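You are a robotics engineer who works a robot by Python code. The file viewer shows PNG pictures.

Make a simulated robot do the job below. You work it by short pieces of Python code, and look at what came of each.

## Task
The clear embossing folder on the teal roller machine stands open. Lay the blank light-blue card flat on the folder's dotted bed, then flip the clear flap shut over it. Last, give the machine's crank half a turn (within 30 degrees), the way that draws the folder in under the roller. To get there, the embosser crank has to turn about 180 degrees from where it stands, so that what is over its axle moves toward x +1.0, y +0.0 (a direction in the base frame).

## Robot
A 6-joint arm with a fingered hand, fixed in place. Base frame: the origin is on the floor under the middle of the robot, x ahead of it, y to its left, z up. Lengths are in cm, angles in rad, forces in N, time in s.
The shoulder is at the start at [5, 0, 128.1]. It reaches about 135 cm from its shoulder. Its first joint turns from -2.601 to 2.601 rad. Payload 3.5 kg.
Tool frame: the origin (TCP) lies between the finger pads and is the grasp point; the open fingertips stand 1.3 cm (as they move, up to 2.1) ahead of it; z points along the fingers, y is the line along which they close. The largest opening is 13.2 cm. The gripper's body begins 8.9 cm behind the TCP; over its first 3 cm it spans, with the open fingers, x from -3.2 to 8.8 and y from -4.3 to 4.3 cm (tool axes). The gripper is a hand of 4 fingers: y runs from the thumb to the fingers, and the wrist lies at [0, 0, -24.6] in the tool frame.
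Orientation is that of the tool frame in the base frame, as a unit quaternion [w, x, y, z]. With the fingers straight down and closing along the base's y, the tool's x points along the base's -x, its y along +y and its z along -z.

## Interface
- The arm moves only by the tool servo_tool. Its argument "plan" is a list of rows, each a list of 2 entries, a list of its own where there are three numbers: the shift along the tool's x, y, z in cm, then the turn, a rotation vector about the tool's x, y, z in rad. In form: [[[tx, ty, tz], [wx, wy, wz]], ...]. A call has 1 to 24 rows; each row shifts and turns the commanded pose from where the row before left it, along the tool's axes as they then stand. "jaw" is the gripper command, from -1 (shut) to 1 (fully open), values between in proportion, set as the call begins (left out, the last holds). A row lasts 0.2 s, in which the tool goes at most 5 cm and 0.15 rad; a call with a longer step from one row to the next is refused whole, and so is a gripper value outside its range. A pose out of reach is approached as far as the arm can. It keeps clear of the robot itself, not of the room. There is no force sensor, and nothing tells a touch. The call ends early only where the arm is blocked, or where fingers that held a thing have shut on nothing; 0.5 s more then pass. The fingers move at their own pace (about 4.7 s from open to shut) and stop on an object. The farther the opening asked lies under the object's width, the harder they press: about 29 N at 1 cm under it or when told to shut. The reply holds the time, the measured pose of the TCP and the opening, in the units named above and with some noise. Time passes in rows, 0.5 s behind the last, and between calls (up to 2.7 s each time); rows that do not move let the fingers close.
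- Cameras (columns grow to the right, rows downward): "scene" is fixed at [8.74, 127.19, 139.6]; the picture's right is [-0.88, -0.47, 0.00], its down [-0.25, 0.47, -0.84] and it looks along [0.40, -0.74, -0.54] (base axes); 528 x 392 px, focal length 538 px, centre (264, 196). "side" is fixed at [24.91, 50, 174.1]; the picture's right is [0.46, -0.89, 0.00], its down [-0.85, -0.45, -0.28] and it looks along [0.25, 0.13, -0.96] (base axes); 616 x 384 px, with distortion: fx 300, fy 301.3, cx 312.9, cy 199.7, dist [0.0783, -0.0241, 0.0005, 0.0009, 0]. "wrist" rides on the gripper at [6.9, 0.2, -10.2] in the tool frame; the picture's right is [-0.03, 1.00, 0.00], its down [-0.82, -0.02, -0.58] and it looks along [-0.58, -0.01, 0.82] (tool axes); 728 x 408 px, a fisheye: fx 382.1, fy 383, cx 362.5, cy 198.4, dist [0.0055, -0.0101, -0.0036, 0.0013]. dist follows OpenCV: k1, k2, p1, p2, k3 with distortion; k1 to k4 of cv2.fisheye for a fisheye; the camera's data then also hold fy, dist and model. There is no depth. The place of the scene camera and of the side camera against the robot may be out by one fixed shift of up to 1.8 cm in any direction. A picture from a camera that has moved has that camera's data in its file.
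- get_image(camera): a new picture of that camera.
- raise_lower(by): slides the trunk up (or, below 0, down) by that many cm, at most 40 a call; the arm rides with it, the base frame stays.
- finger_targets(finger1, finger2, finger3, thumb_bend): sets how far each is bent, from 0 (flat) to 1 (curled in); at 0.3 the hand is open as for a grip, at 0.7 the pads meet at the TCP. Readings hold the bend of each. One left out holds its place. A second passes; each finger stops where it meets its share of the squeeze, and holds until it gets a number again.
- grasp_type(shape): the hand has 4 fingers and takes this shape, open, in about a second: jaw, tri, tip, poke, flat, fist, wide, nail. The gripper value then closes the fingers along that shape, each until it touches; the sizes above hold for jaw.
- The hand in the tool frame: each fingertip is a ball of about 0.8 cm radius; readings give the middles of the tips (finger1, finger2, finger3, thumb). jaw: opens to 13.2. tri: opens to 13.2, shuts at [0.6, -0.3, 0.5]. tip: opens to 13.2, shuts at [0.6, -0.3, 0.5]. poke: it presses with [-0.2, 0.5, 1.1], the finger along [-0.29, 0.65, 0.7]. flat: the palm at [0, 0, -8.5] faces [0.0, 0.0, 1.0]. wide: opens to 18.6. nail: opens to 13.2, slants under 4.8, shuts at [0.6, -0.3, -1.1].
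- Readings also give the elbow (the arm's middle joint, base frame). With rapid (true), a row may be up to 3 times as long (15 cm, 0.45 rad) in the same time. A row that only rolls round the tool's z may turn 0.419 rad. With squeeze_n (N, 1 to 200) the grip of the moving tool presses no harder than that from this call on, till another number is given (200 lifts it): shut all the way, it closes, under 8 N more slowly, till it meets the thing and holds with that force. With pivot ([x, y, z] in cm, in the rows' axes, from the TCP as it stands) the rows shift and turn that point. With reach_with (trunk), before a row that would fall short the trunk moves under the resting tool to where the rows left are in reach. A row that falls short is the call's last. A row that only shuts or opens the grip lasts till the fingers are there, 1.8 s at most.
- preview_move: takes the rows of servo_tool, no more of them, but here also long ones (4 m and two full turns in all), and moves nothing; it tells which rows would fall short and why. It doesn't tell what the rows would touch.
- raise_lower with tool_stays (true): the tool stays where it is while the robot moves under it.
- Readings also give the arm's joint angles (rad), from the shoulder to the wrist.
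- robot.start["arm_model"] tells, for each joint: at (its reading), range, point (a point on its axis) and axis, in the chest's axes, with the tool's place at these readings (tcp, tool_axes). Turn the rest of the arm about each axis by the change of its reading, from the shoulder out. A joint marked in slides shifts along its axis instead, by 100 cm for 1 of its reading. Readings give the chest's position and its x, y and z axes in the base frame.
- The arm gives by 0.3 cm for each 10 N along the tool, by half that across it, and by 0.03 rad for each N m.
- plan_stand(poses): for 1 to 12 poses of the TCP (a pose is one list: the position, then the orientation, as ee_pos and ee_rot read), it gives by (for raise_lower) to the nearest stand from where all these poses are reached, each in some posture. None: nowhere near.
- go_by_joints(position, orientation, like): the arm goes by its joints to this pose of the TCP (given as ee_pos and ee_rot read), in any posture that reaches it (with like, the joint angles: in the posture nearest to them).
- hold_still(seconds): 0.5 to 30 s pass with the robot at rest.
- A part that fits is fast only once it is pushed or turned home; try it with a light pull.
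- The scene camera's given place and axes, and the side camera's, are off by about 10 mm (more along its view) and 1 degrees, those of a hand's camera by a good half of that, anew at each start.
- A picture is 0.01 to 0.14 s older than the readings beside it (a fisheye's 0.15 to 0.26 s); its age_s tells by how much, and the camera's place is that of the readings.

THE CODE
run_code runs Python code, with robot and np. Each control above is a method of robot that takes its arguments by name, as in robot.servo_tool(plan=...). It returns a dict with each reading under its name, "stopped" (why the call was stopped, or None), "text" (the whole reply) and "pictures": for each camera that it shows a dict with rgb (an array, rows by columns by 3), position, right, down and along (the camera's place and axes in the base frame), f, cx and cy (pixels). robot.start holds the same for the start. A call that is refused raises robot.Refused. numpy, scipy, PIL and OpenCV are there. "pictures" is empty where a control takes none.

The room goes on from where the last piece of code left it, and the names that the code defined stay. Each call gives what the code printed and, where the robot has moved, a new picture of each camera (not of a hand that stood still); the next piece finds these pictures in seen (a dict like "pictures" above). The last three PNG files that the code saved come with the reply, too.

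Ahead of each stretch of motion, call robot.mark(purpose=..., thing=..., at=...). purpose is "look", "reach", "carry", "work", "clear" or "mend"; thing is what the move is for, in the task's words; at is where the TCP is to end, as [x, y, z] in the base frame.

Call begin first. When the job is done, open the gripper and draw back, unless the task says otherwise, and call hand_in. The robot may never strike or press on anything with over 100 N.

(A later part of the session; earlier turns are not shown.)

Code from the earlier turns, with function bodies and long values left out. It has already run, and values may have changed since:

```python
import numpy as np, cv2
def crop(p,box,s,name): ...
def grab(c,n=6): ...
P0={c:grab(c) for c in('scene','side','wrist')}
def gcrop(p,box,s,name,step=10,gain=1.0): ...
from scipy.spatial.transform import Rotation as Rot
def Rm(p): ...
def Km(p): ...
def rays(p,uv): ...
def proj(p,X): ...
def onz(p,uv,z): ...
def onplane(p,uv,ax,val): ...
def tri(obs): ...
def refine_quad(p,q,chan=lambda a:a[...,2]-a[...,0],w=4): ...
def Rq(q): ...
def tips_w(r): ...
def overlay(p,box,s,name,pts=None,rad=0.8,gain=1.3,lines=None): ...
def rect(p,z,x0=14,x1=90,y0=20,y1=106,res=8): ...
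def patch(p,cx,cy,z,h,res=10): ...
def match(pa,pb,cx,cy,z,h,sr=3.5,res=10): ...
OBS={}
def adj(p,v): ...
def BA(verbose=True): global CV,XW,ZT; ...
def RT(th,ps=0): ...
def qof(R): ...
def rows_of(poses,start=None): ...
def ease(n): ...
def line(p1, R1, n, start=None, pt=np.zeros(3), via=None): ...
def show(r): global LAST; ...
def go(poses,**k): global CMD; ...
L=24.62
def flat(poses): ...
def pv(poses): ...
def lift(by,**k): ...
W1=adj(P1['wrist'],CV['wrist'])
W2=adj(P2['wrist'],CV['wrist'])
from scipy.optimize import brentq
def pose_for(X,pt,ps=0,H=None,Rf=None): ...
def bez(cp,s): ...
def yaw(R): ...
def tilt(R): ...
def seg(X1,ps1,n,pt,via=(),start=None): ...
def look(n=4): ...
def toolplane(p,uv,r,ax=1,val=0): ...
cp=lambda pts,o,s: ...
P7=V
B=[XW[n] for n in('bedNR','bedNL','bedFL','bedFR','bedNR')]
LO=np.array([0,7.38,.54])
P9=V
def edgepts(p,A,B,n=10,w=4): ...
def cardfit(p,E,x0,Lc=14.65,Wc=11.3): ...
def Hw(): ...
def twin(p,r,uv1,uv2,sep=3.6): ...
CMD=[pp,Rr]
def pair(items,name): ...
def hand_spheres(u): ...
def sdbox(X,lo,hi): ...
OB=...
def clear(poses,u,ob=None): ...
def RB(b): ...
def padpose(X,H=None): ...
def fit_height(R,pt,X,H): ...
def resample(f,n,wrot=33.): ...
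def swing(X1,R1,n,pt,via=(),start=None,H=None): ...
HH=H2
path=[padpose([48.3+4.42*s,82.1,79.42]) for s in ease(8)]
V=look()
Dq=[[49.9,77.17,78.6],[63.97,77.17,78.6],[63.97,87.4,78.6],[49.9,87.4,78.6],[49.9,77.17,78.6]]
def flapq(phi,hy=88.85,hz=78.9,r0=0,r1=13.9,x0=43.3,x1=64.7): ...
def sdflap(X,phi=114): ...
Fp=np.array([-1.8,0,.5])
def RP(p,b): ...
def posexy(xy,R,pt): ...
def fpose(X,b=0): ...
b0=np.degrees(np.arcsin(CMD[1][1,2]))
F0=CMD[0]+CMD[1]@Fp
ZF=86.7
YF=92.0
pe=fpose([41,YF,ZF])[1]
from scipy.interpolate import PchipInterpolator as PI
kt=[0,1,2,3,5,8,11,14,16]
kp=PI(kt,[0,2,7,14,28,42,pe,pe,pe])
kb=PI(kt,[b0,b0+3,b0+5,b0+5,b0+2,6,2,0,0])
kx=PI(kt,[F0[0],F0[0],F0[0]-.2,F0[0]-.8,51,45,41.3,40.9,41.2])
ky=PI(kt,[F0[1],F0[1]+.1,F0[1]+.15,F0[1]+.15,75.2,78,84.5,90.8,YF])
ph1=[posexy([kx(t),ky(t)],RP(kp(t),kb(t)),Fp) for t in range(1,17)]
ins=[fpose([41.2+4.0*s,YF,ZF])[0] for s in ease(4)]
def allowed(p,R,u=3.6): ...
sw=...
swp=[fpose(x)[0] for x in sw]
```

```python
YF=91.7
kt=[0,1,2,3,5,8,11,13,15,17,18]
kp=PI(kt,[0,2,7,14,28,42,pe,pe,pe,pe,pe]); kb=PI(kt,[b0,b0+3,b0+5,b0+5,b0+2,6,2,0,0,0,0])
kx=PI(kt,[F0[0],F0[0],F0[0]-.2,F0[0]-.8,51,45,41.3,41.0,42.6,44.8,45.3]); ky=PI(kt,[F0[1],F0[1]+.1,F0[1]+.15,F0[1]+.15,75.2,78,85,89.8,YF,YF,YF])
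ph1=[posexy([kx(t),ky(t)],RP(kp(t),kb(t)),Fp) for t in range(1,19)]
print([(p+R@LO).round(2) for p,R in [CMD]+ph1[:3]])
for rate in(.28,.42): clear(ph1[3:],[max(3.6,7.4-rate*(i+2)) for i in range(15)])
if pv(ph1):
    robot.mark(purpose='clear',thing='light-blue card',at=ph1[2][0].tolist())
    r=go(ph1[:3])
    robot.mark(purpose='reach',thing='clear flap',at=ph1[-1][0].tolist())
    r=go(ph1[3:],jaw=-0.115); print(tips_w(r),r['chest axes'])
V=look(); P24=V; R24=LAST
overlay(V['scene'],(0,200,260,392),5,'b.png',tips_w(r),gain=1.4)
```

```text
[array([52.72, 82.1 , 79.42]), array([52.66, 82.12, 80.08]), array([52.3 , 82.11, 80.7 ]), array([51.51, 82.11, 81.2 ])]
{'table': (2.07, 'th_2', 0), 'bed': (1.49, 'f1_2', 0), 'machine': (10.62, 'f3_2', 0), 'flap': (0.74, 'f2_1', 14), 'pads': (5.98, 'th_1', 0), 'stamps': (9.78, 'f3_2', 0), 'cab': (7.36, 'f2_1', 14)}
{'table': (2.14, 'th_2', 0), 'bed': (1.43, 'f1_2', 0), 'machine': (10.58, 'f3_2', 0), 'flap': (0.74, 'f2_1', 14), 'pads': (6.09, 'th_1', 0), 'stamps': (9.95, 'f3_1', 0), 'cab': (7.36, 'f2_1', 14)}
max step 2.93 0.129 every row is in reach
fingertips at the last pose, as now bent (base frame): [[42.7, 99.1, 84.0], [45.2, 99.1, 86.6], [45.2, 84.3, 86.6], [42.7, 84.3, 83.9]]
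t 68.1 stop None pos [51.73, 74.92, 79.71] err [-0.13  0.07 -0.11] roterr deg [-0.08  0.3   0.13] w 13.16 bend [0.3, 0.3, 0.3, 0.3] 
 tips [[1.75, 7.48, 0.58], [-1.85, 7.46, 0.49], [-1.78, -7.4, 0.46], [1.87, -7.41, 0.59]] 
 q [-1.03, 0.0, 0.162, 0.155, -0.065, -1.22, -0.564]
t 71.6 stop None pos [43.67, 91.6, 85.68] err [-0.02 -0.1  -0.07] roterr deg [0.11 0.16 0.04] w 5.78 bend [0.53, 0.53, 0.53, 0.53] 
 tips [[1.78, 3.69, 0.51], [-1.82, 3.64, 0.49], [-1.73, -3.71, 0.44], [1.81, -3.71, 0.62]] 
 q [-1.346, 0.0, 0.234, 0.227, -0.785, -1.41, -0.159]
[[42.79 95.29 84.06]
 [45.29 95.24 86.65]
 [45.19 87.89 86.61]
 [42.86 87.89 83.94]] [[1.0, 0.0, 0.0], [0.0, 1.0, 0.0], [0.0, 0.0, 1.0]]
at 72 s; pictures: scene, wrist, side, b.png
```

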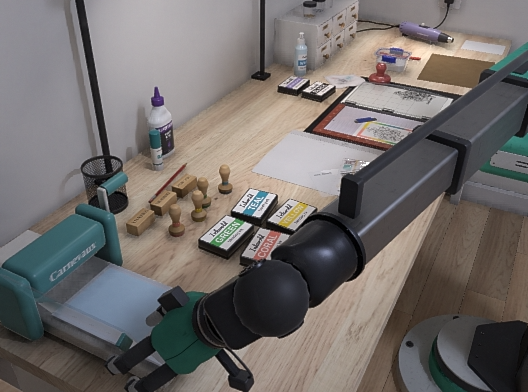

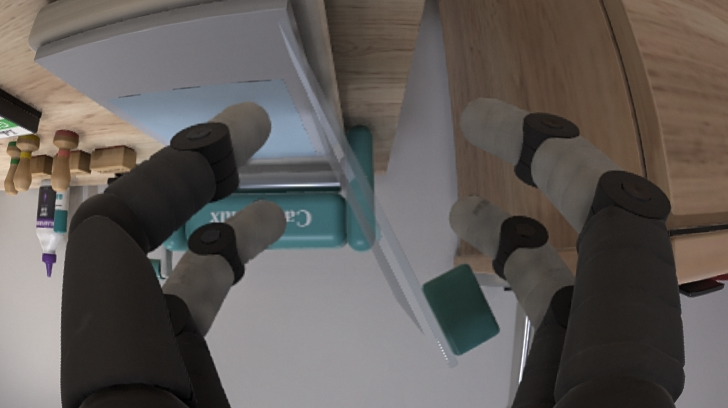

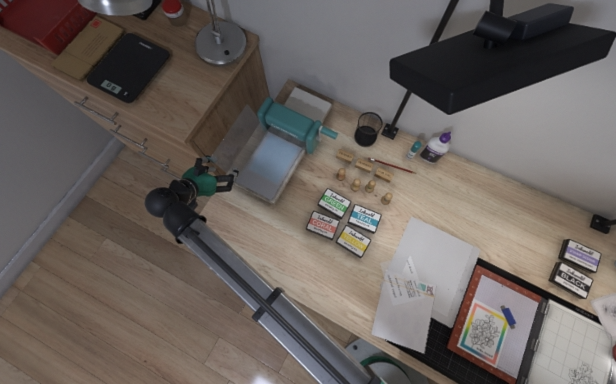

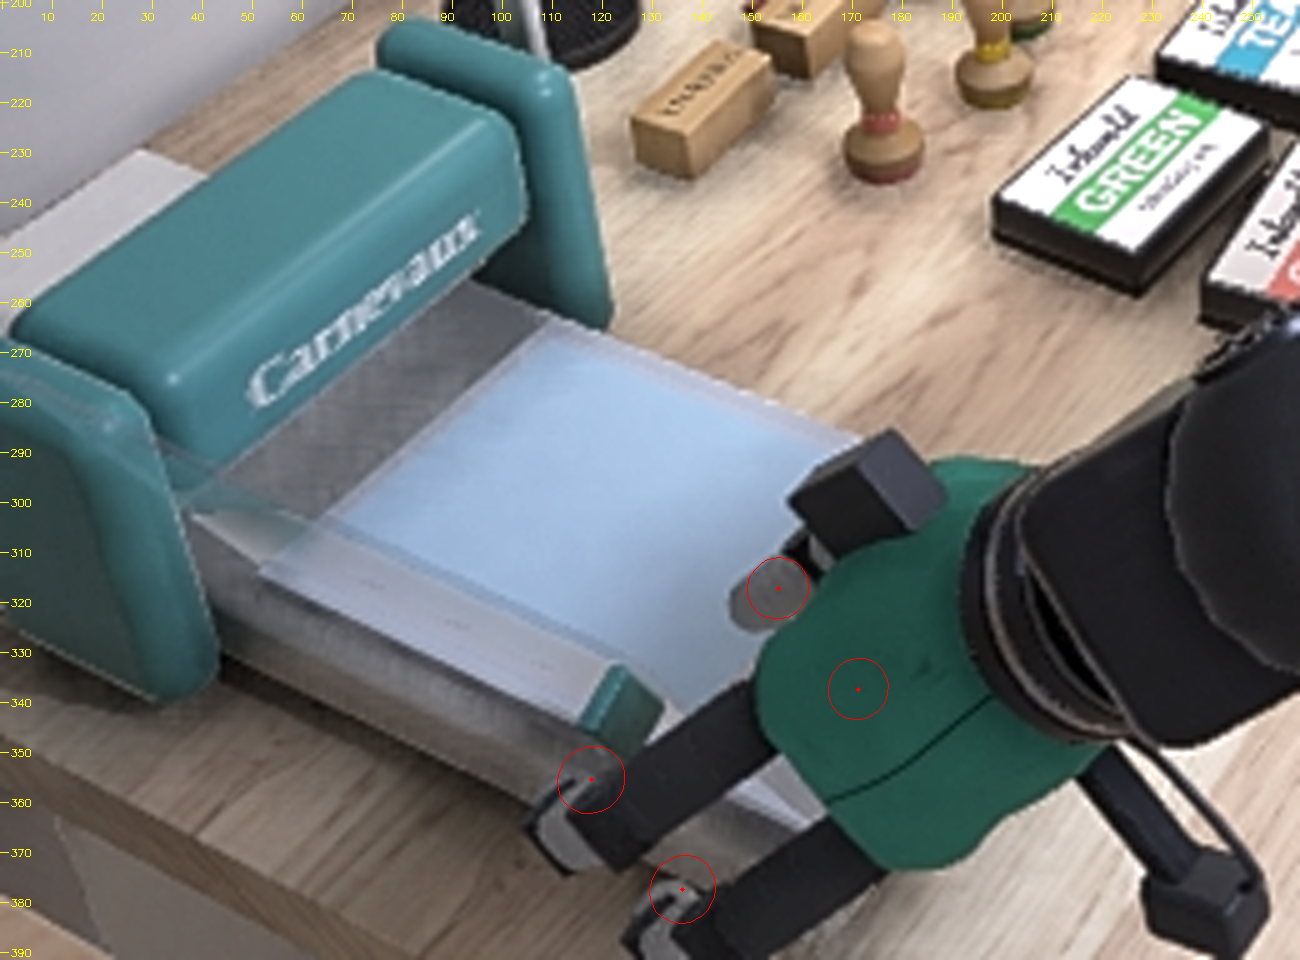

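```python
F3=np.array([-1.8,-3.7,.5])
def RZ(a): return Rot.from_rotvec([0,0,np.radians(a)]).as_matrix()
def f3pose(X,ps,b):
    p=brentq(lambda p:HH+(RP(p,b)@(F3+[0,0,L]))[2]-X[2],0,80); return posexy(X,RZ(ps)@RP(p,b),F3)
sw=[(45.3,87.3,86.4,0,0),(45.3,86.3,86.2,0,0),(45.3,85.1,86.3,0,0),(45.3,83.9,86.7,1,0),(45.4,82.8,87.0,2,0),(45.5,81.9,86.9,4,1),(45.6,81.1,86.3,8,2),(45.6,80.4,85.3,13,3),(45.5,79.8,84.2,18,4),(45.3,79.3,83.0,23,5),(45.0,78.9,81.9,28,5),(44.6,78.6,81.1,32,5),(44.0,78.3,80.6,35,5),(43.3,78.0,80.5,37,5),(42.6,77.6,80.6,39,5),(42.1,77.3,81.0,40,5)]
swp=[f3pose(x[:3],*x[3:]) for x in sw]
for x,(p,R) in zip(sw,swp): print(x,allowed(p,R,3.7))
clear(swp,3.7); pv(swp)
```

```text
(45.3, 87.3, 86.4, 0, 0) [(0, 64), (86, 115)]
(45.3, 86.3, 86.2, 0, 0) [(0, 54), (79, 111)]
(45.3, 85.1, 86.3, 0, 0) [(0, 45), (71, 106)]
(45.3, 83.9, 86.7, 1, 0) [(0, 40), (64, 100)]
(45.4, 82.8, 87.0, 2, 0) [(0, 35), (59, 92), (113, 115)]
(45.5, 81.9, 86.9, 4, 1) [(0, 31), (55, 85), (107, 115)]
(45.6, 81.1, 86.3, 8, 2) [(0, 25), (50, 78), (100, 115)]
(45.6, 80.4, 85.3, 13, 3) [(0, 18), (45, 70), (91, 115)]
(45.5, 79.8, 84.2, 18, 4) [(0, 12), (22, 22), (40, 61), (78, 115)]
(45.3, 79.3, 83.0, 23, 5) [(0, 17), (35, 115)]
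(45.0, 78.9, 81.9, 28, 5) [(0, 11), (31, 115)]
(44.6, 78.6, 81.1, 32, 5) [(0, 3), (29, 115)]
(44.0, 78.3, 80.6, 35, 5) [(27, 115)]
(43.3, 78.0, 80.5, 37, 5) [(25, 115)]
(42.6, 77.6, 80.6, 39, 5) [(21, 115)]
(42.1, 77.3, 81.0, 40, 5) [(0, 115)]
{'table': (3.12, 'th_2', 13), 'bed': (0.09, 'th_2', 11), 'machine': (17.81, 'f3_2', 6), 'flap': (-0.82, 'f2_1', 3), 'pads': (11.37, 'th_0', 15), 'stamps': (21.45, 'f3_0', 12), 'cab': (7.93, 'f2_1', 0)}
max step 1.39 0.122 every row is in reach
fingertips at the last pose, as now bent (base frame): [[34.6, 80.7, 79.9], [37.0, 82.8, 81.5], [42.0, 77.3, 80.9], [39.5, 75.3, 79.2]]
at 72 s; pictures: scene, wrist, side
```

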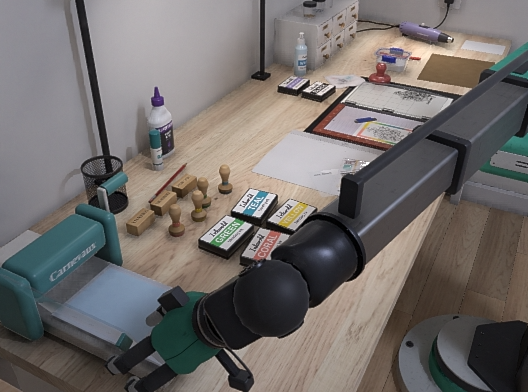

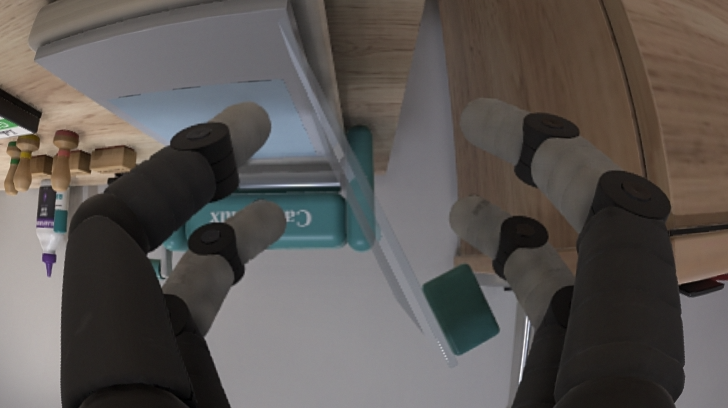

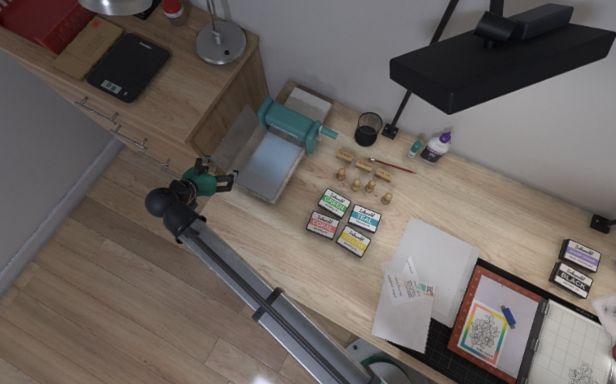

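```python
sw=[(45.3,87.3,86.4,0,0),(45.3,86.3,86.1,0,0),(45.3,85.1,86.1,0,0),(45.3,83.9,86.4,0,1),(45.4,82.8,86.6,0,2),(45.5,81.9,86.4,0,4),(45.6,81.1,85.8,0,8),(45.6,80.4,84.9,0,13),(45.5,79.7,83.9,0,18),(45.3,79.0,82.9,0,23),(45.0,78.2,82.0,0,27),(44.7,77.3,81.3,0,30),(44.4,76.3,80.8,0,31),(44.1,75.3,80.5,0,31),(43.8,74.3,80.4,0,31),(43.6,73.4,80.6,0,31)]
swp=[f3pose(x[:3],*x[3:]) for x in sw]
for x,(p,R) in zip(sw,swp): print(x,allowed(p,R,3.7),(p+R@[1.8,-3.7,.5]).round(1))
clear(swp,3.7); pv(swp)
```

```text
(45.3, 87.3, 86.4, 0, 0) [(0, 64), (86, 115)] [42.8 87.3 83.9]
(45.3, 86.3, 86.1, 0, 0) [(0, 54), (79, 111)] [42.7 86.3 83.6]
(45.3, 85.1, 86.1, 0, 0) [(0, 45), (70, 107)] [42.7 85.1 83.6]
(45.3, 83.9, 86.4, 0, 1) [(0, 39), (63, 100)] [42.8 83.9 83.8]
(45.4, 82.8, 86.6, 0, 2) [(0, 34), (58, 92), (113, 115)] [42.9 82.8 84. ]
(45.5, 81.9, 86.4, 0, 4) [(0, 29), (53, 85), (107, 115)] [43.  81.9 83.8]
(45.6, 81.1, 85.8, 0, 8) [(0, 23), (48, 79), (101, 115)] [43.  81.1 83.3]
(45.6, 80.4, 84.9, 0, 13) [(0, 18), (43, 72), (95, 115)] [42.9 80.4 82.5]
(45.5, 79.7, 83.9, 0, 18) [(0, 14), (37, 64), (87, 115)] [42.6 79.7 81.7]
(45.3, 79.0, 82.9, 0, 23) [(0, 12), (31, 56), (78, 115)] [42.2 79.  81. ]
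(45.0, 78.2, 82.0, 0, 27) [(0, 6), (24, 48), (69, 115)] [41.8 78.2 80.4]
(44.7, 77.3, 81.3, 0, 30) [(0, 0), (18, 41), (63, 115)] [41.3 77.3 80.1]
(44.4, 76.3, 80.8, 0, 31) [(14, 34), (57, 115)] [40.9 76.3 79.8]
(44.1, 75.3, 80.5, 0, 31) [(12, 29), (51, 115)] [40.6 75.3 79.7]
(43.8, 74.3, 80.4, 0, 31) [(0, 3), (9, 27), (42, 115)] [40.3 74.3 79.6]
(43.6, 73.4, 80.6, 0, 31) [(0, 27), (34, 115)] [40.1 73.4 79.7]
{'table': (3.72, 'th_2', 14), 'bed': (0.81, 'f3_2', 14), 'machine': (17.81, 'f3_2', 6), 'flap': (-0.89, 'f2_1', 3), 'pads': (8.56, 'th_0', 15), 'stamps': (18.73, 'f3_0', 15), 'cab': (7.93, 'f2_1', 0)}
max step 1.25 0.125 every row is in reach
fingertips at the last pose, as now bent (base frame): [[39.1, 79.7, 83.3], [42.6, 79.7, 84.2], [43.5, 73.4, 80.5], [40.0, 73.5, 79.6]]
at 72 s; pictures: scene, wrist, side
```

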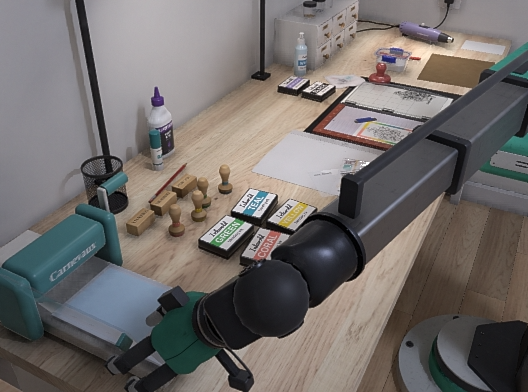

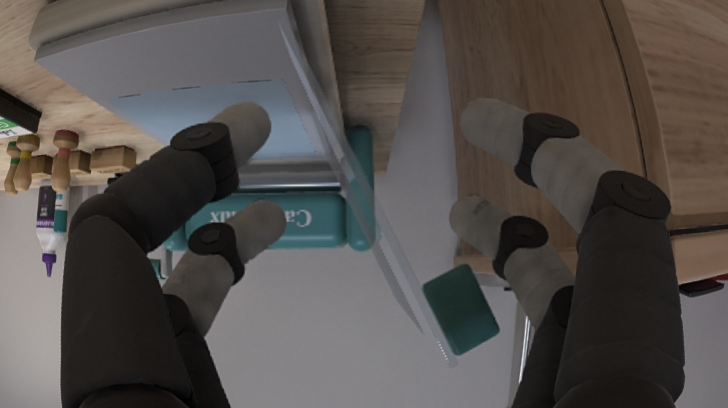

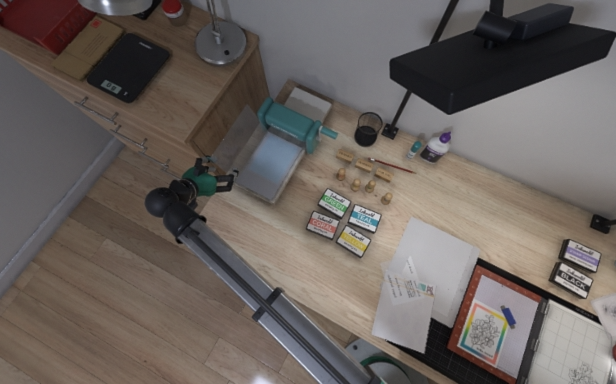

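```python
robot.mark(purpose='work',thing='clear flap',at=swp[-1][0].tolist())
r=go(swp); print(tips_w(r),r['chest axes'])
V=look(); P25=V; R25=LAST
overlay(V['scene'],(0,160,280,392),5,'b.png',gain=1.4)
gcrop(V['wrist'],(0,0,728,408),2,'a.png',gain=1.4,step=50)
```

```text
t 75.2 stop None pos [41.25, 76.35, 82.3] err [-0.03  0.04 -0.12] roterr deg [ 0.08  0.49 -0.12] w 5.8 bend [0.53, 0.52, 0.52, 0.53] 
 tips [[1.78, 3.69, 0.51], [-1.82, 3.64, 0.49], [-1.73, -3.71, 0.44], [1.81, -3.71, 0.62]] 
 q [-1.115, 0.0, 0.117, 0.11, 0.051, -0.984, -0.536]
[[39.18 79.78 83.3 ]
 [42.68 79.72 84.15]
 [43.47 73.39 80.49]
 [40.07 73.5  79.49]] [[1.0, 0.0, 0.0], [0.0, 1.0, 0.0], [0.0, 0.0, 1.0]]
at 75 s; pictures: scene, wrist, side, b.png, a.png
```

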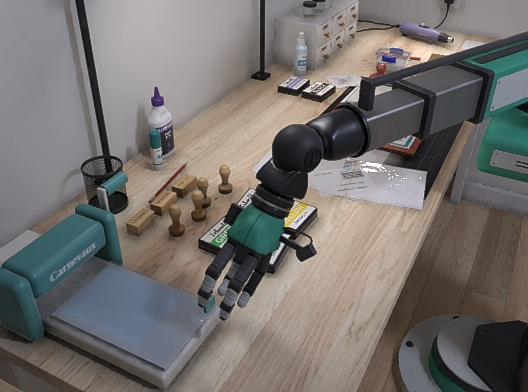

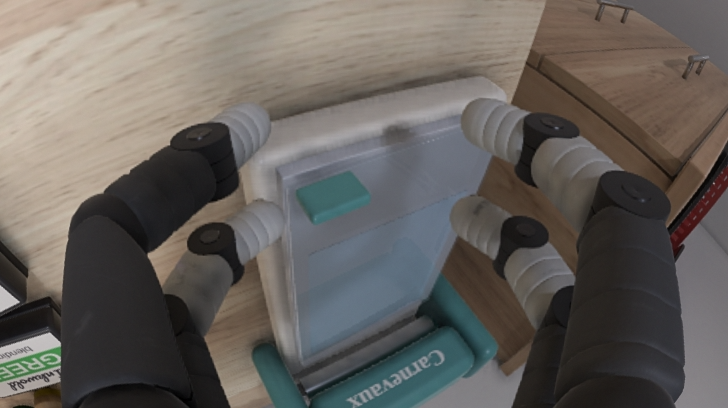

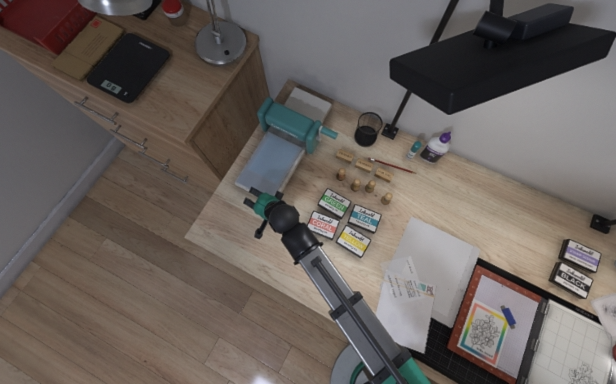

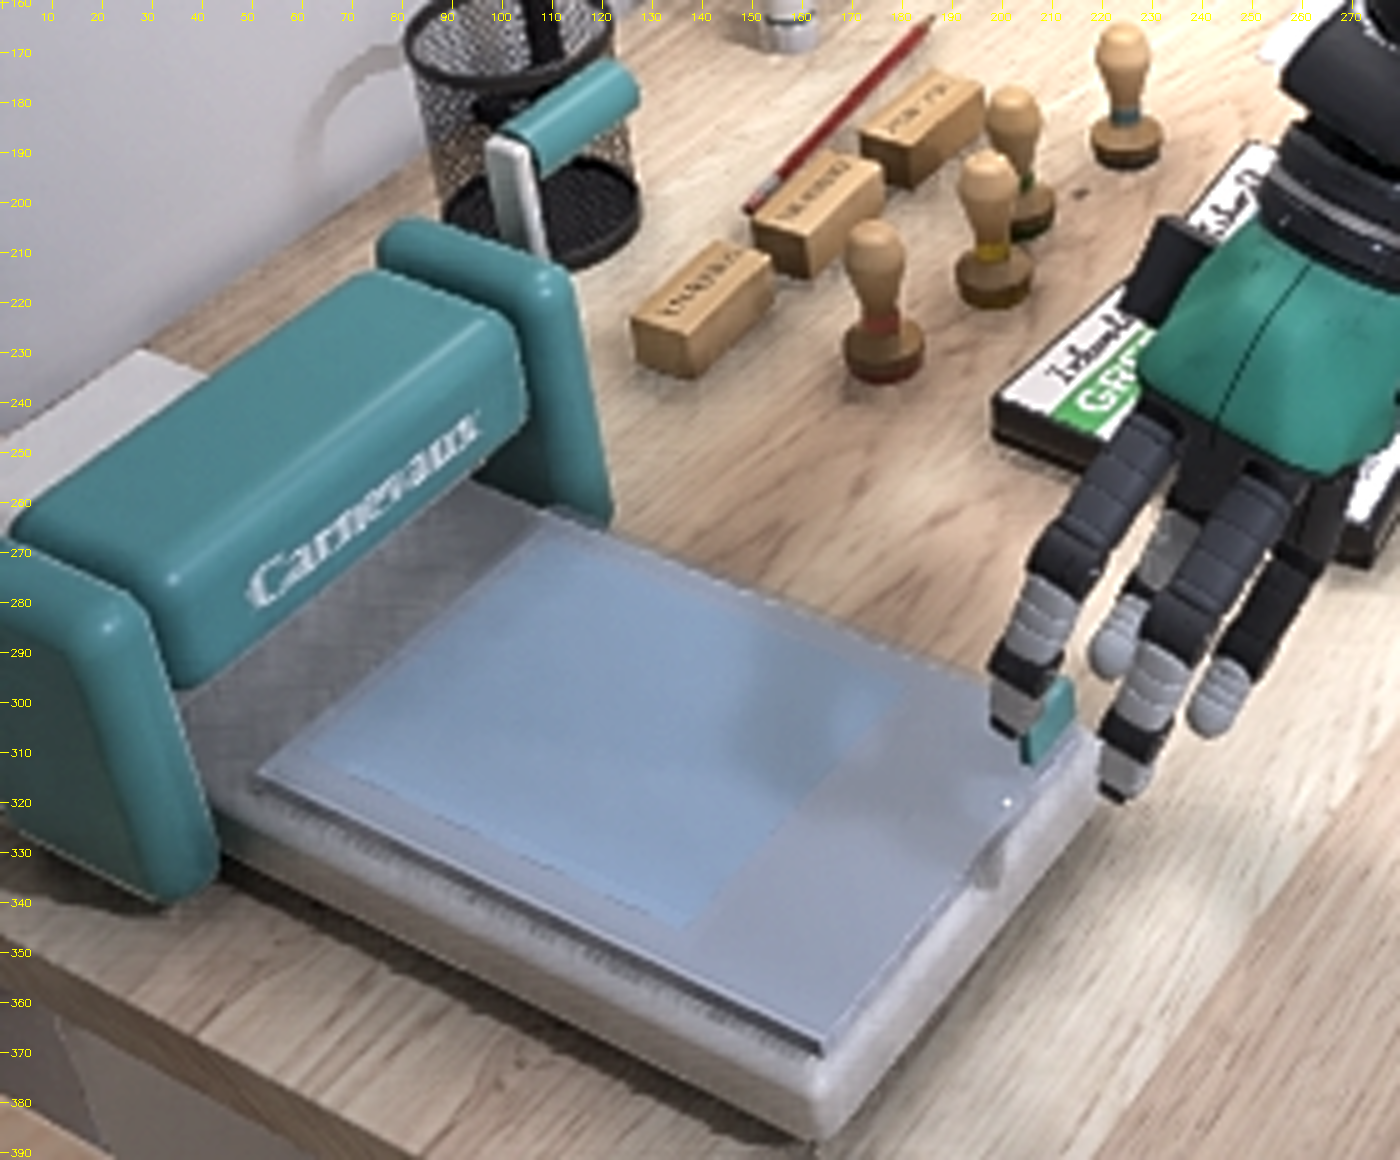

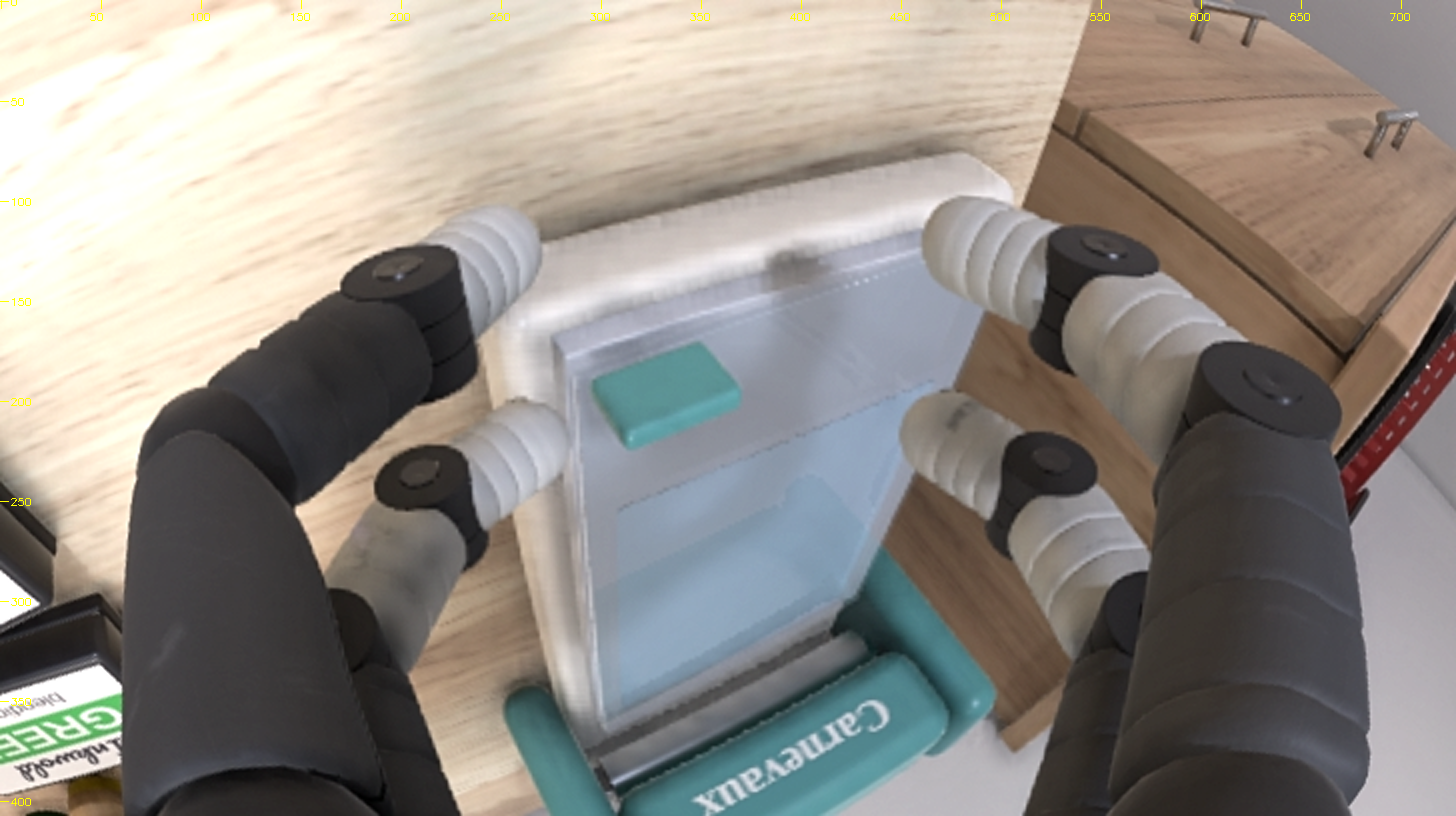

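```python
overlay(V['wrist'],(240,80,520,400),4,'a.png',gain=1.4,lines=[flapq(0,x0=43.45,x1=64.9,r1=13.7)])
print('tab base',tri([(V['wrist'],(296,191)),(V['scene'],cp([1077,722],(0,160),5))]),'tab top',tri([(V['wrist'],(313,217)),(V['scene'],cp([1072,680],(0,160),5))]))
C0={c:adj(P0[c],CV[c]) for c in P0}
print('block bottom',onz(C0['scene'],cp([[472,1065],[548,1090],[664,968]],(60,80),7),74.76))
for z in(77,77.2,77.4): print('block top',onz(C0['scene'],cp([[463,1005],[540,1035],[660,918],[587,897]],(60,80),7),z).ravel())
print('coral stamp',onz(C0['scene'],cp([[819,1062]],(60,80),7),74.9))
print('cheek top',tri([(C0['scene'],cp([345,962],(60,80),7)),(C0['side'],cp([1100,528],(200,85),10)),(W2,cp([455,632],(60,75),9))]))
print('cheek top z',onplane(W2,cp([[415,610],[435,480]],(60,75),9),1,72.3))
```

```text
tab base (array([44.1 , 75.4 , 78.81]), [array([-0. , -4.4]), array([-0.5, -1.1])]) tab top (array([44.15, 75.38, 80.47]), [array([ 0. , -2.1]), array([-0.2, -0.5])])
block bottom [[72.07 63.67 74.76]
 [69.46 63.55 74.76]
 [70.19 57.32 74.76]]
block top [71.92 63.78 77.   69.16 63.85 77.   69.71 57.77 77.   72.22 57.94 77.  ]
block top [71.72 63.98 77.2  68.97 64.05 77.2  69.52 57.98 77.2  72.02 58.15 77.2 ]
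block top [71.53 64.18 77.4  68.78 64.25 77.4  69.33 58.2  77.4  71.82 58.37 77.4 ]
coral stamp [[63.45 59.   74.9 ]]
cheek top (array([66.52, 72.78, 86.23]), [array([-0. , -0.7]), array([0.1, 0.1]), array([0.7, 0.5])])
cheek top z [[67.23 72.3  86.92]
 [74.9  72.3  86.75]]
at 75 s; pictures: a.png
```

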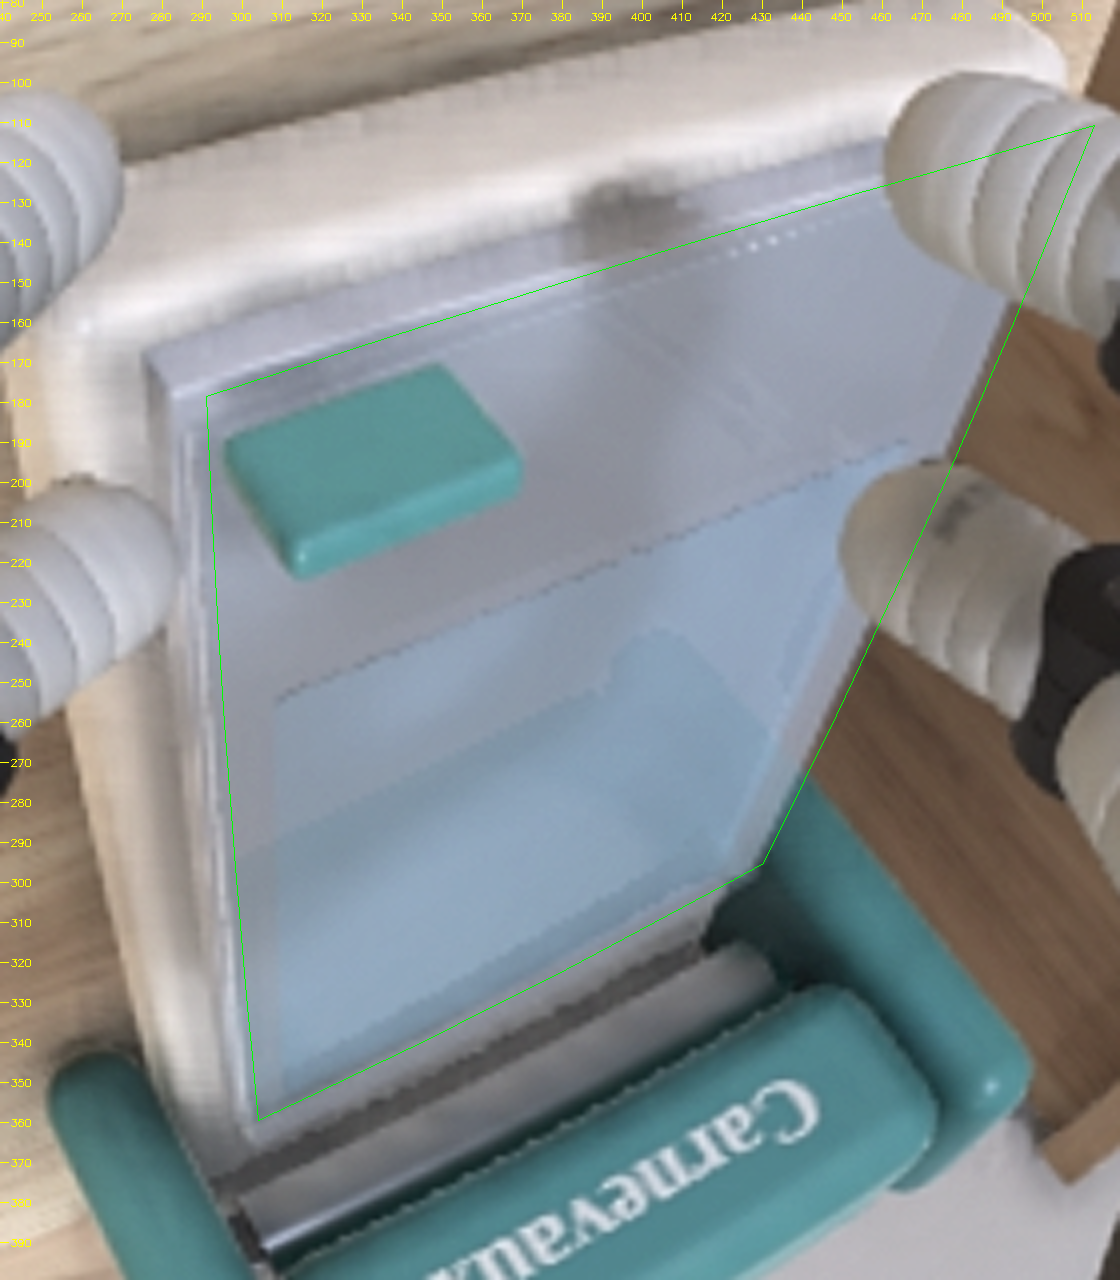

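```python
U3=np.array([0,-3.7,.5])
OB['flap']=lambda X:sdflap(X,0)
OB['block']=lambda X:sdbox(X,[68.5,57,75],[71.8,63.8,77.3])
OB['cup']=lambda X:np.maximum(np.hypot(X[:,0]-81.4,X[:,1]-57.6)-4.6,X[:,2]-84.5)
def sdhandle(X,c): return np.maximum(np.hypot(X[:,0]-c[0],X[:,2]-c[1])-1.1,np.abs(X[:,1]-67.6)-3.1)
path=swing([65.0,66.7,89.2],RT(41),17,U3,via=[[43,70,86],[54,66.7,89.2]])
clear(path,3.7,dict(OB,handle=lambda X:sdhandle(X,(69,89.2))))
if pv(path):
    robot.mark(purpose='reach',thing='embosser crank',at=path[-1][0].tolist())
    r=go(path); print(tips_w(r),r['chest axes'])
V=look(); P26=V; R26=LAST
overlay(V['scene'],(50,110,230,290),7,'b.png',tips_w(r),gain=1.4)
gcrop(V['wrist'],(0,0,728,408),2,'a.png',gain=1.4,step=50)
```

```text
{'table': (4.09, 'th_2', 0), 'bed': (1.57, 'f3_2', 0), 'machine': (2.81, 'f3_2', 16), 'flap': (1.17, 'f3_2', 0), 'pads': (6.55, 'f1_1', 16), 'stamps': (3.84, 'f1_2', 16), 'cab': (24.48, 'f2_1', 0), 'block': (9.62, 'f1_2', 16), 'cup': (12.46, 'th_2', 16), 'handle': (2.01, 'th_2', 16)}
max step 2.83 0.138 every row is in reach
fingertips at the last pose, as now bent (base frame): [[60.0, 64.9, 83.5], [60.0, 68.5, 83.5], [64.9, 68.5, 89.1], [65.0, 64.9, 89.0]]
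t 79.0 stop None pos [62.15, 66.65, 86.59] err [-0.05 -0.05 -0.14] roterr deg [ 0.03  0.45 -0.07] w 5.8 bend [0.53, 0.52, 0.52, 0.53] 
 tips [[1.78, 3.69, 0.51], [-1.82, 3.64, 0.49], [-1.73, -3.71, 0.44], [1.81, -3.71, 0.62]] 
 q [-1.047, 0.0, 0.148, 0.141, -0.778, -1.185, -1.932]
[[60.09 64.87 83.48]
 [60.11 68.47 83.54]
 [64.94 68.37 89.08]
 [65.07 64.83 88.96]] [[1.0, 0.0, 0.0001], [0.0, 1.0, 0.0001], [-0.0001, -0.0001, 1.0]]
at 79 s; pictures: scene, wrist, side, b.png, a.png
```

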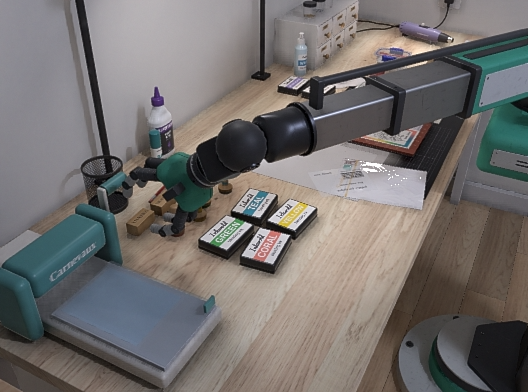

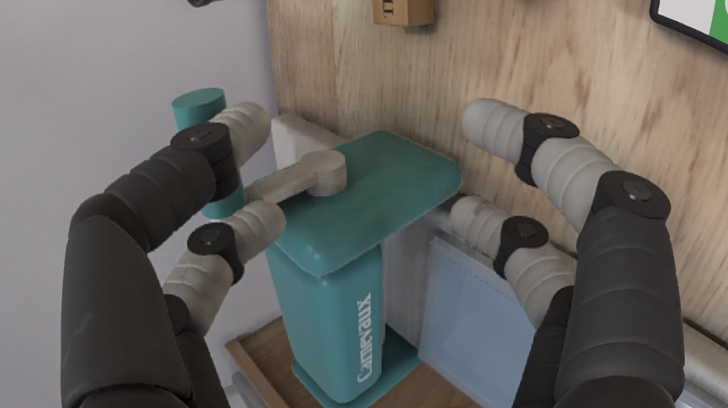

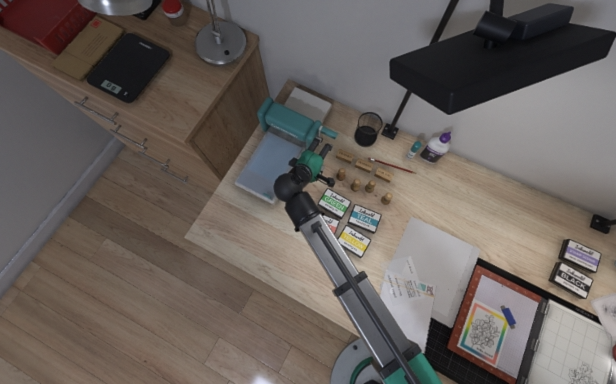

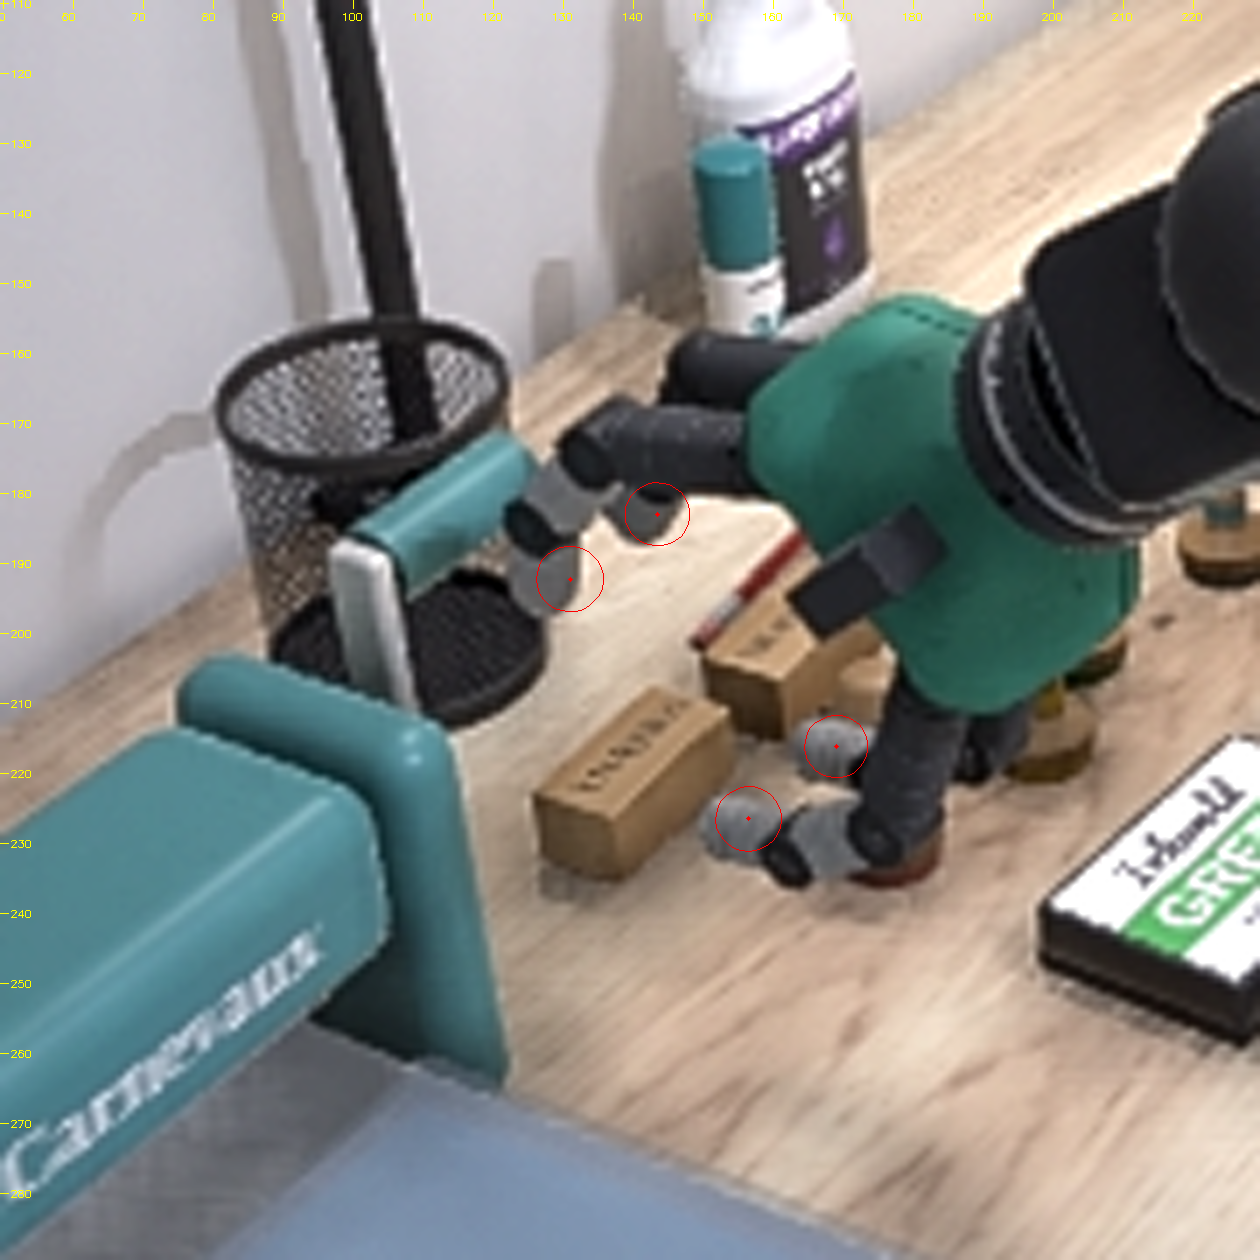

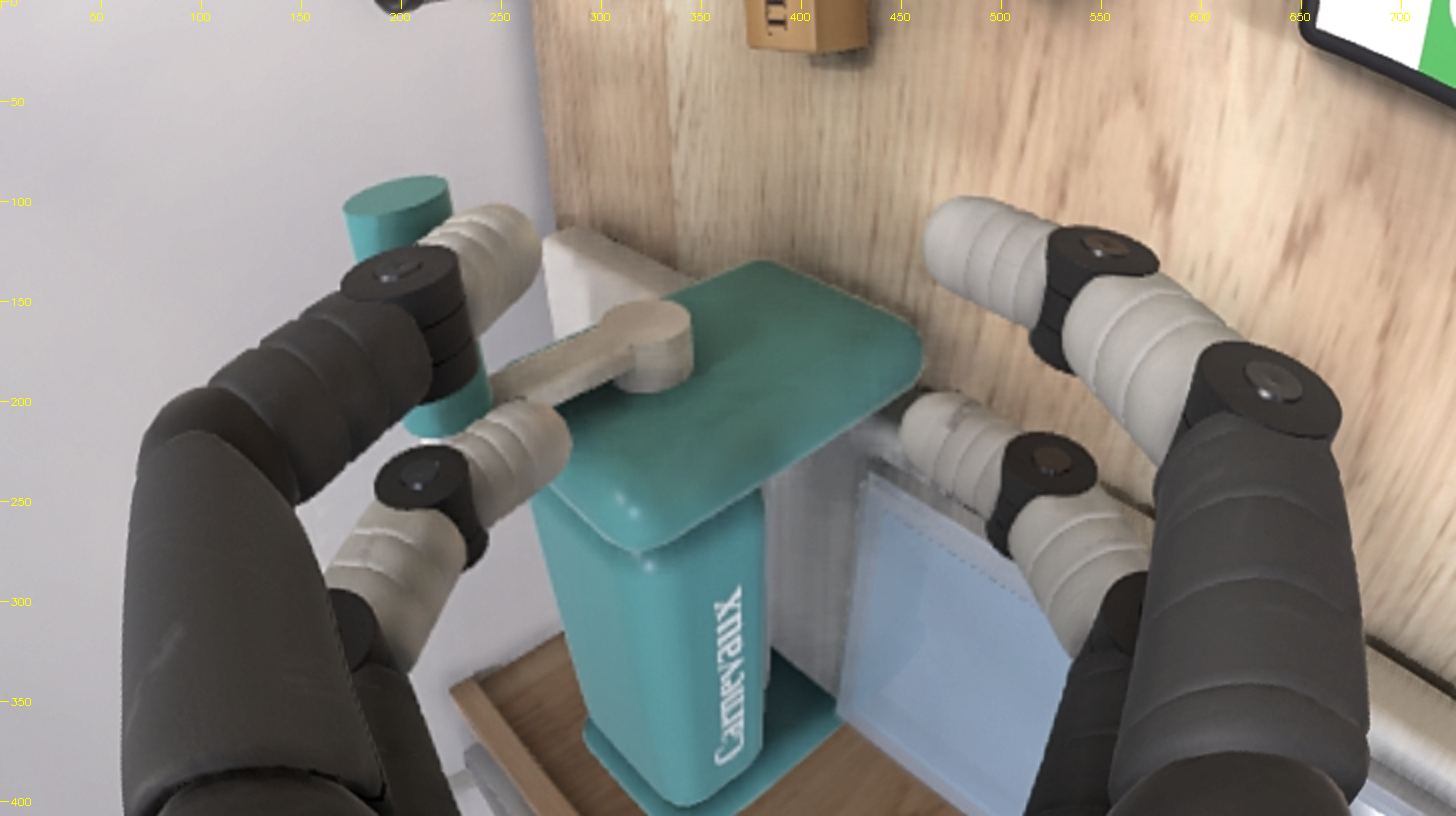

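```python
Wc=V['wrist']
for y in(64.4,64.6,64.8): print('hOut',onplane(Wc,[198.5,98.3],1,y),'hub',onplane(Wc,[322.3,160.8],1,y+5.3))
print(tri([(Wc,(198.5,98.3)),(C0['side'],OBS['hOut']['side']),(W2,OBS['hOut']['w2']),(W1,OBS['hOut']['w1'])]))
print(tri([(Wc,(322.3,160.8)),(W2,cp([585,368],(60,75),9)),(W1,cp([310,246],(290,10),5))]))
def circ(c,r,y): t=np.linspace(0,2*np.pi,25); return np.c_[c[0]+r*np.sin(t),np.full(25,y),c[1]+r*np.cos(t)]
Ls=[circ((69.1,89.2),1.05,64.6),circ((69.1,89.2),1.05,69.9),circ((69.1,83.4),1.25,69.9),circ((69.1,83.4),1.25,71.4)]
overlay(Wc,(150,0,480,290),4,'a.png',gain=1.4,lines=Ls+[[[68.5,63.6,77.3],[71.6,63.6,77.3]],[[68.5,63.6,77.3],[68.5,63.6,74.9]]])
```

```text
hOut [[68.12 64.4  89.35]] hub [[68.67 69.7  83.56]]
hOut [[68.77 64.6  89.17]] hub [[68.97 69.9  83.36]]
hOut [[69.41 64.8  88.99]] hub [[69.27 70.1  83.15]]
(array([69.7 , 64.87, 88.96]), [array([-1.4, -0.1]), array([ 0. , -0.1]), array([0.1, 1. ]), array([ 0.5, -0.7])])
(array([69.52, 70.26, 83.12]), [array([-2. ,  0.7]), array([0.5, 1.7]), array([ 0.3, -1.6])])
at 79 s; pictures: a.png
```

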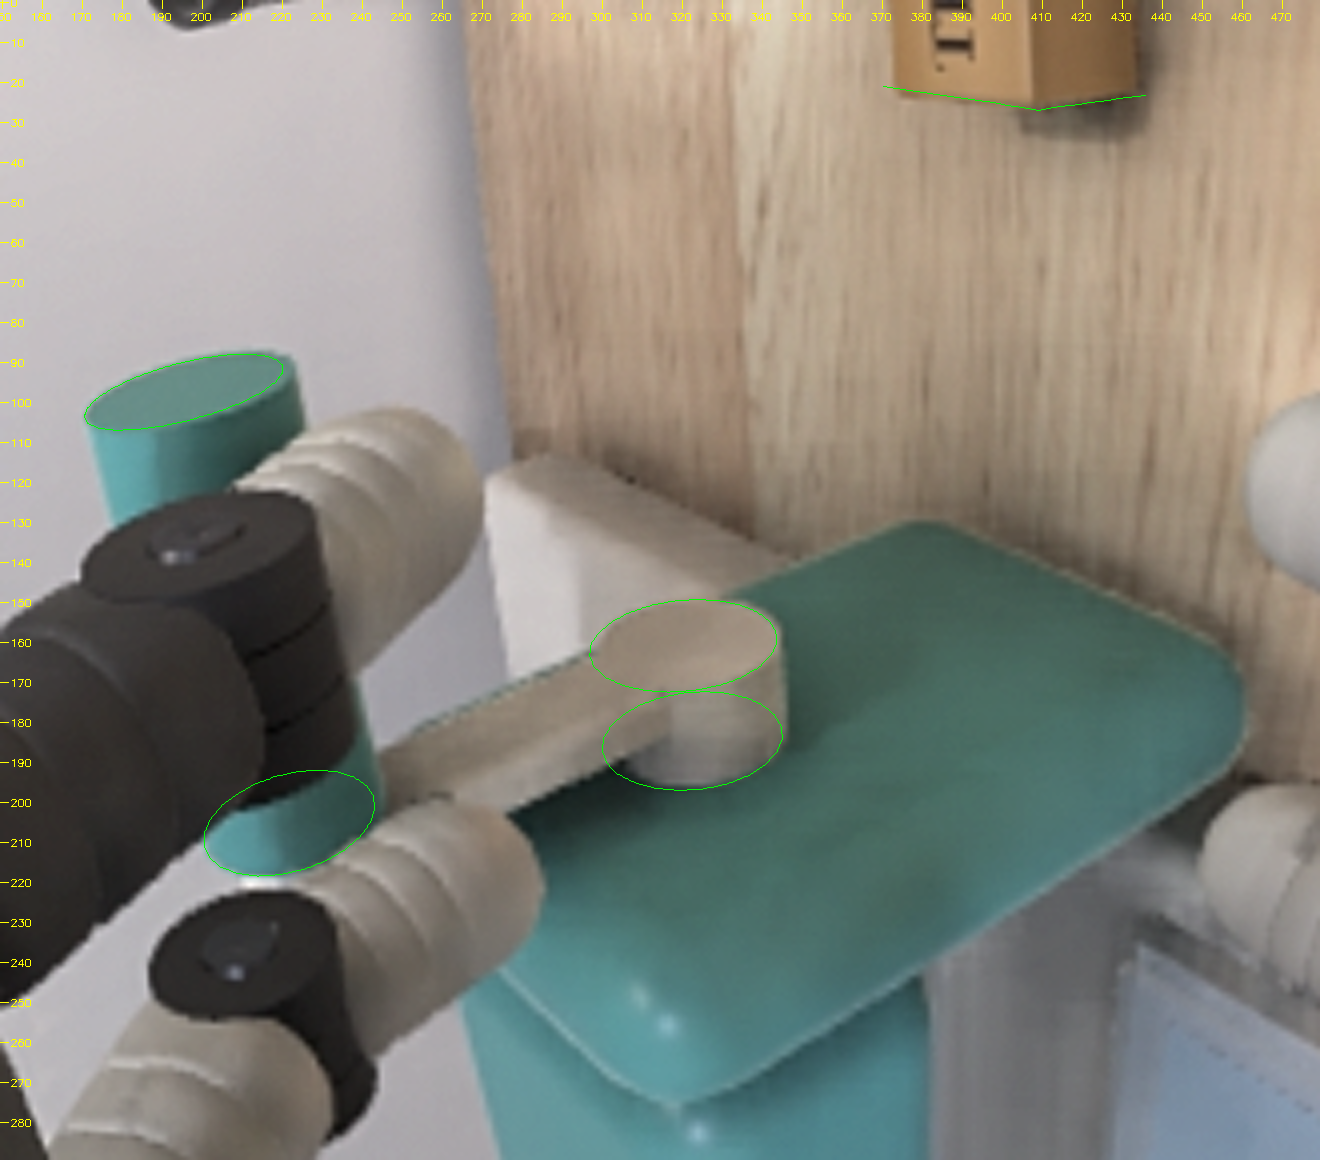

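```python
AX=np.array([69.05,83.35]); RC=5.85
def crankpose(a):
    t=np.radians(a); x=AX[0]+RC*np.sin(t); z=AX[1]+RC*np.cos(t)
    z=z+0.45*np.clip((a-115)/48,0,1)**2
    return pose_for([x,66.8,z],U3,5*np.clip((a+10)/55,0,1))
angs=np.linspace(-20,163,20)
cr=[pose_for([65.5,66.73,89.1],U3,0),pose_for([66.2,66.77,88.95],U3,0)]+[crankpose(a) for a in angs[:-1]]+[crankpose(159.5),crankpose(163)]
clear(cr,3.7,dict(OB,hub=lambda X:np.maximum(np.hypot(X[:,0]-AX[0],X[:,2]-AX[1])-1.3,69.9-X[:,1])))
# predicted crank angle
ph=0;out=[]
Sx,nm=hand_spheres(3.7)
for p,R in cr:
    X=p+Sx[:,:3]@R.T; w=''
    while True:
        d=sdhandle(X,AX+5.8*np.array([np.sin(np.radians(ph)),np.cos(np.radians(ph))]))-Sx[:,3]
        if d.min()>0: break
        ph+=1; w=nm[d.argmin()]
    out.append((ph,w))
print(out)
if pv(cr):
    robot.mark(purpose='work',thing='embosser crank',at=cr[-1][0].tolist())
    r=go(cr[:12]); print(tips_w(r),r['chest axes'])
V=look(); P27=V; R27=LAST
```

```text
{'table': (1.58, 'f1_2', 20), 'bed': (4.61, 'f3_2', 22), 'machine': (1.31, 'box', 22), 'flap': (6.21, 'f2_1', 17), 'pads': (5.19, 'f1_1', 22), 'stamps': (2.4, 'f1_0', 17), 'cab': (32.18, 'box', 22), 'block': (0.45, 'f1_2', 16), 'cup': (4.09, 'th_1', 14), 'hub': (0.2, 'f3_0', 22)}
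[(0, ''), (0, ''), (0, ''), (10, 'th_2'), (20, 'th_2'), (30, 'th_2'), (39, 'th_2'), (49, 'th_2'), (59, 'th_2'), (68, 'th_2'), (78, 'th_2'), (87, 'th_2'), (96, 'th_2'), (106, 'f3_2'), (116, 'f3_2'), (126, 'f3_2'), (136, 'f3_2'), (146, 'f3_2'), (155, 'f3_2'), (164, 'f3_2'), (174, 'f3_2'), (180, 'f3_2'), (184, 'f3_2')]
max step 1.0 0.07 every row is in reach
fingertips at the last pose, as now bent (base frame): [[63.4, 64.4, 77.4], [63.1, 68.0, 77.4], [70.5, 68.6, 78.1], [70.8, 65.0, 78.0]]
t 81.8 stop None pos [71.08, 66.54, 83.51] err [-0.16  0.02 -0.22] roterr deg [0.08 0.13 0.1 ] w 5.86 bend [0.53, 0.53, 0.52, 0.52] 
 tips [[1.9, 3.6, 0.47], [-1.73, 3.57, 0.51], [-1.85, -3.7, 0.65], [1.72, -3.88, 0.56]] 
 q [-0.909, 0.0, 0.176, 0.169, -0.531, -1.127, -2.199]
[[68.75 64.43 80.88]
 [68.48 68.05 80.88]
 [74.19 68.67 85.33]
 [74.59 65.12 85.5 ]] [[1.0, 0.0, -0.0001], [0.0, 1.0, 0.0], [0.0001, 0.0, 1.0]]
at 82 s; pictures: scene, wrist, side
```

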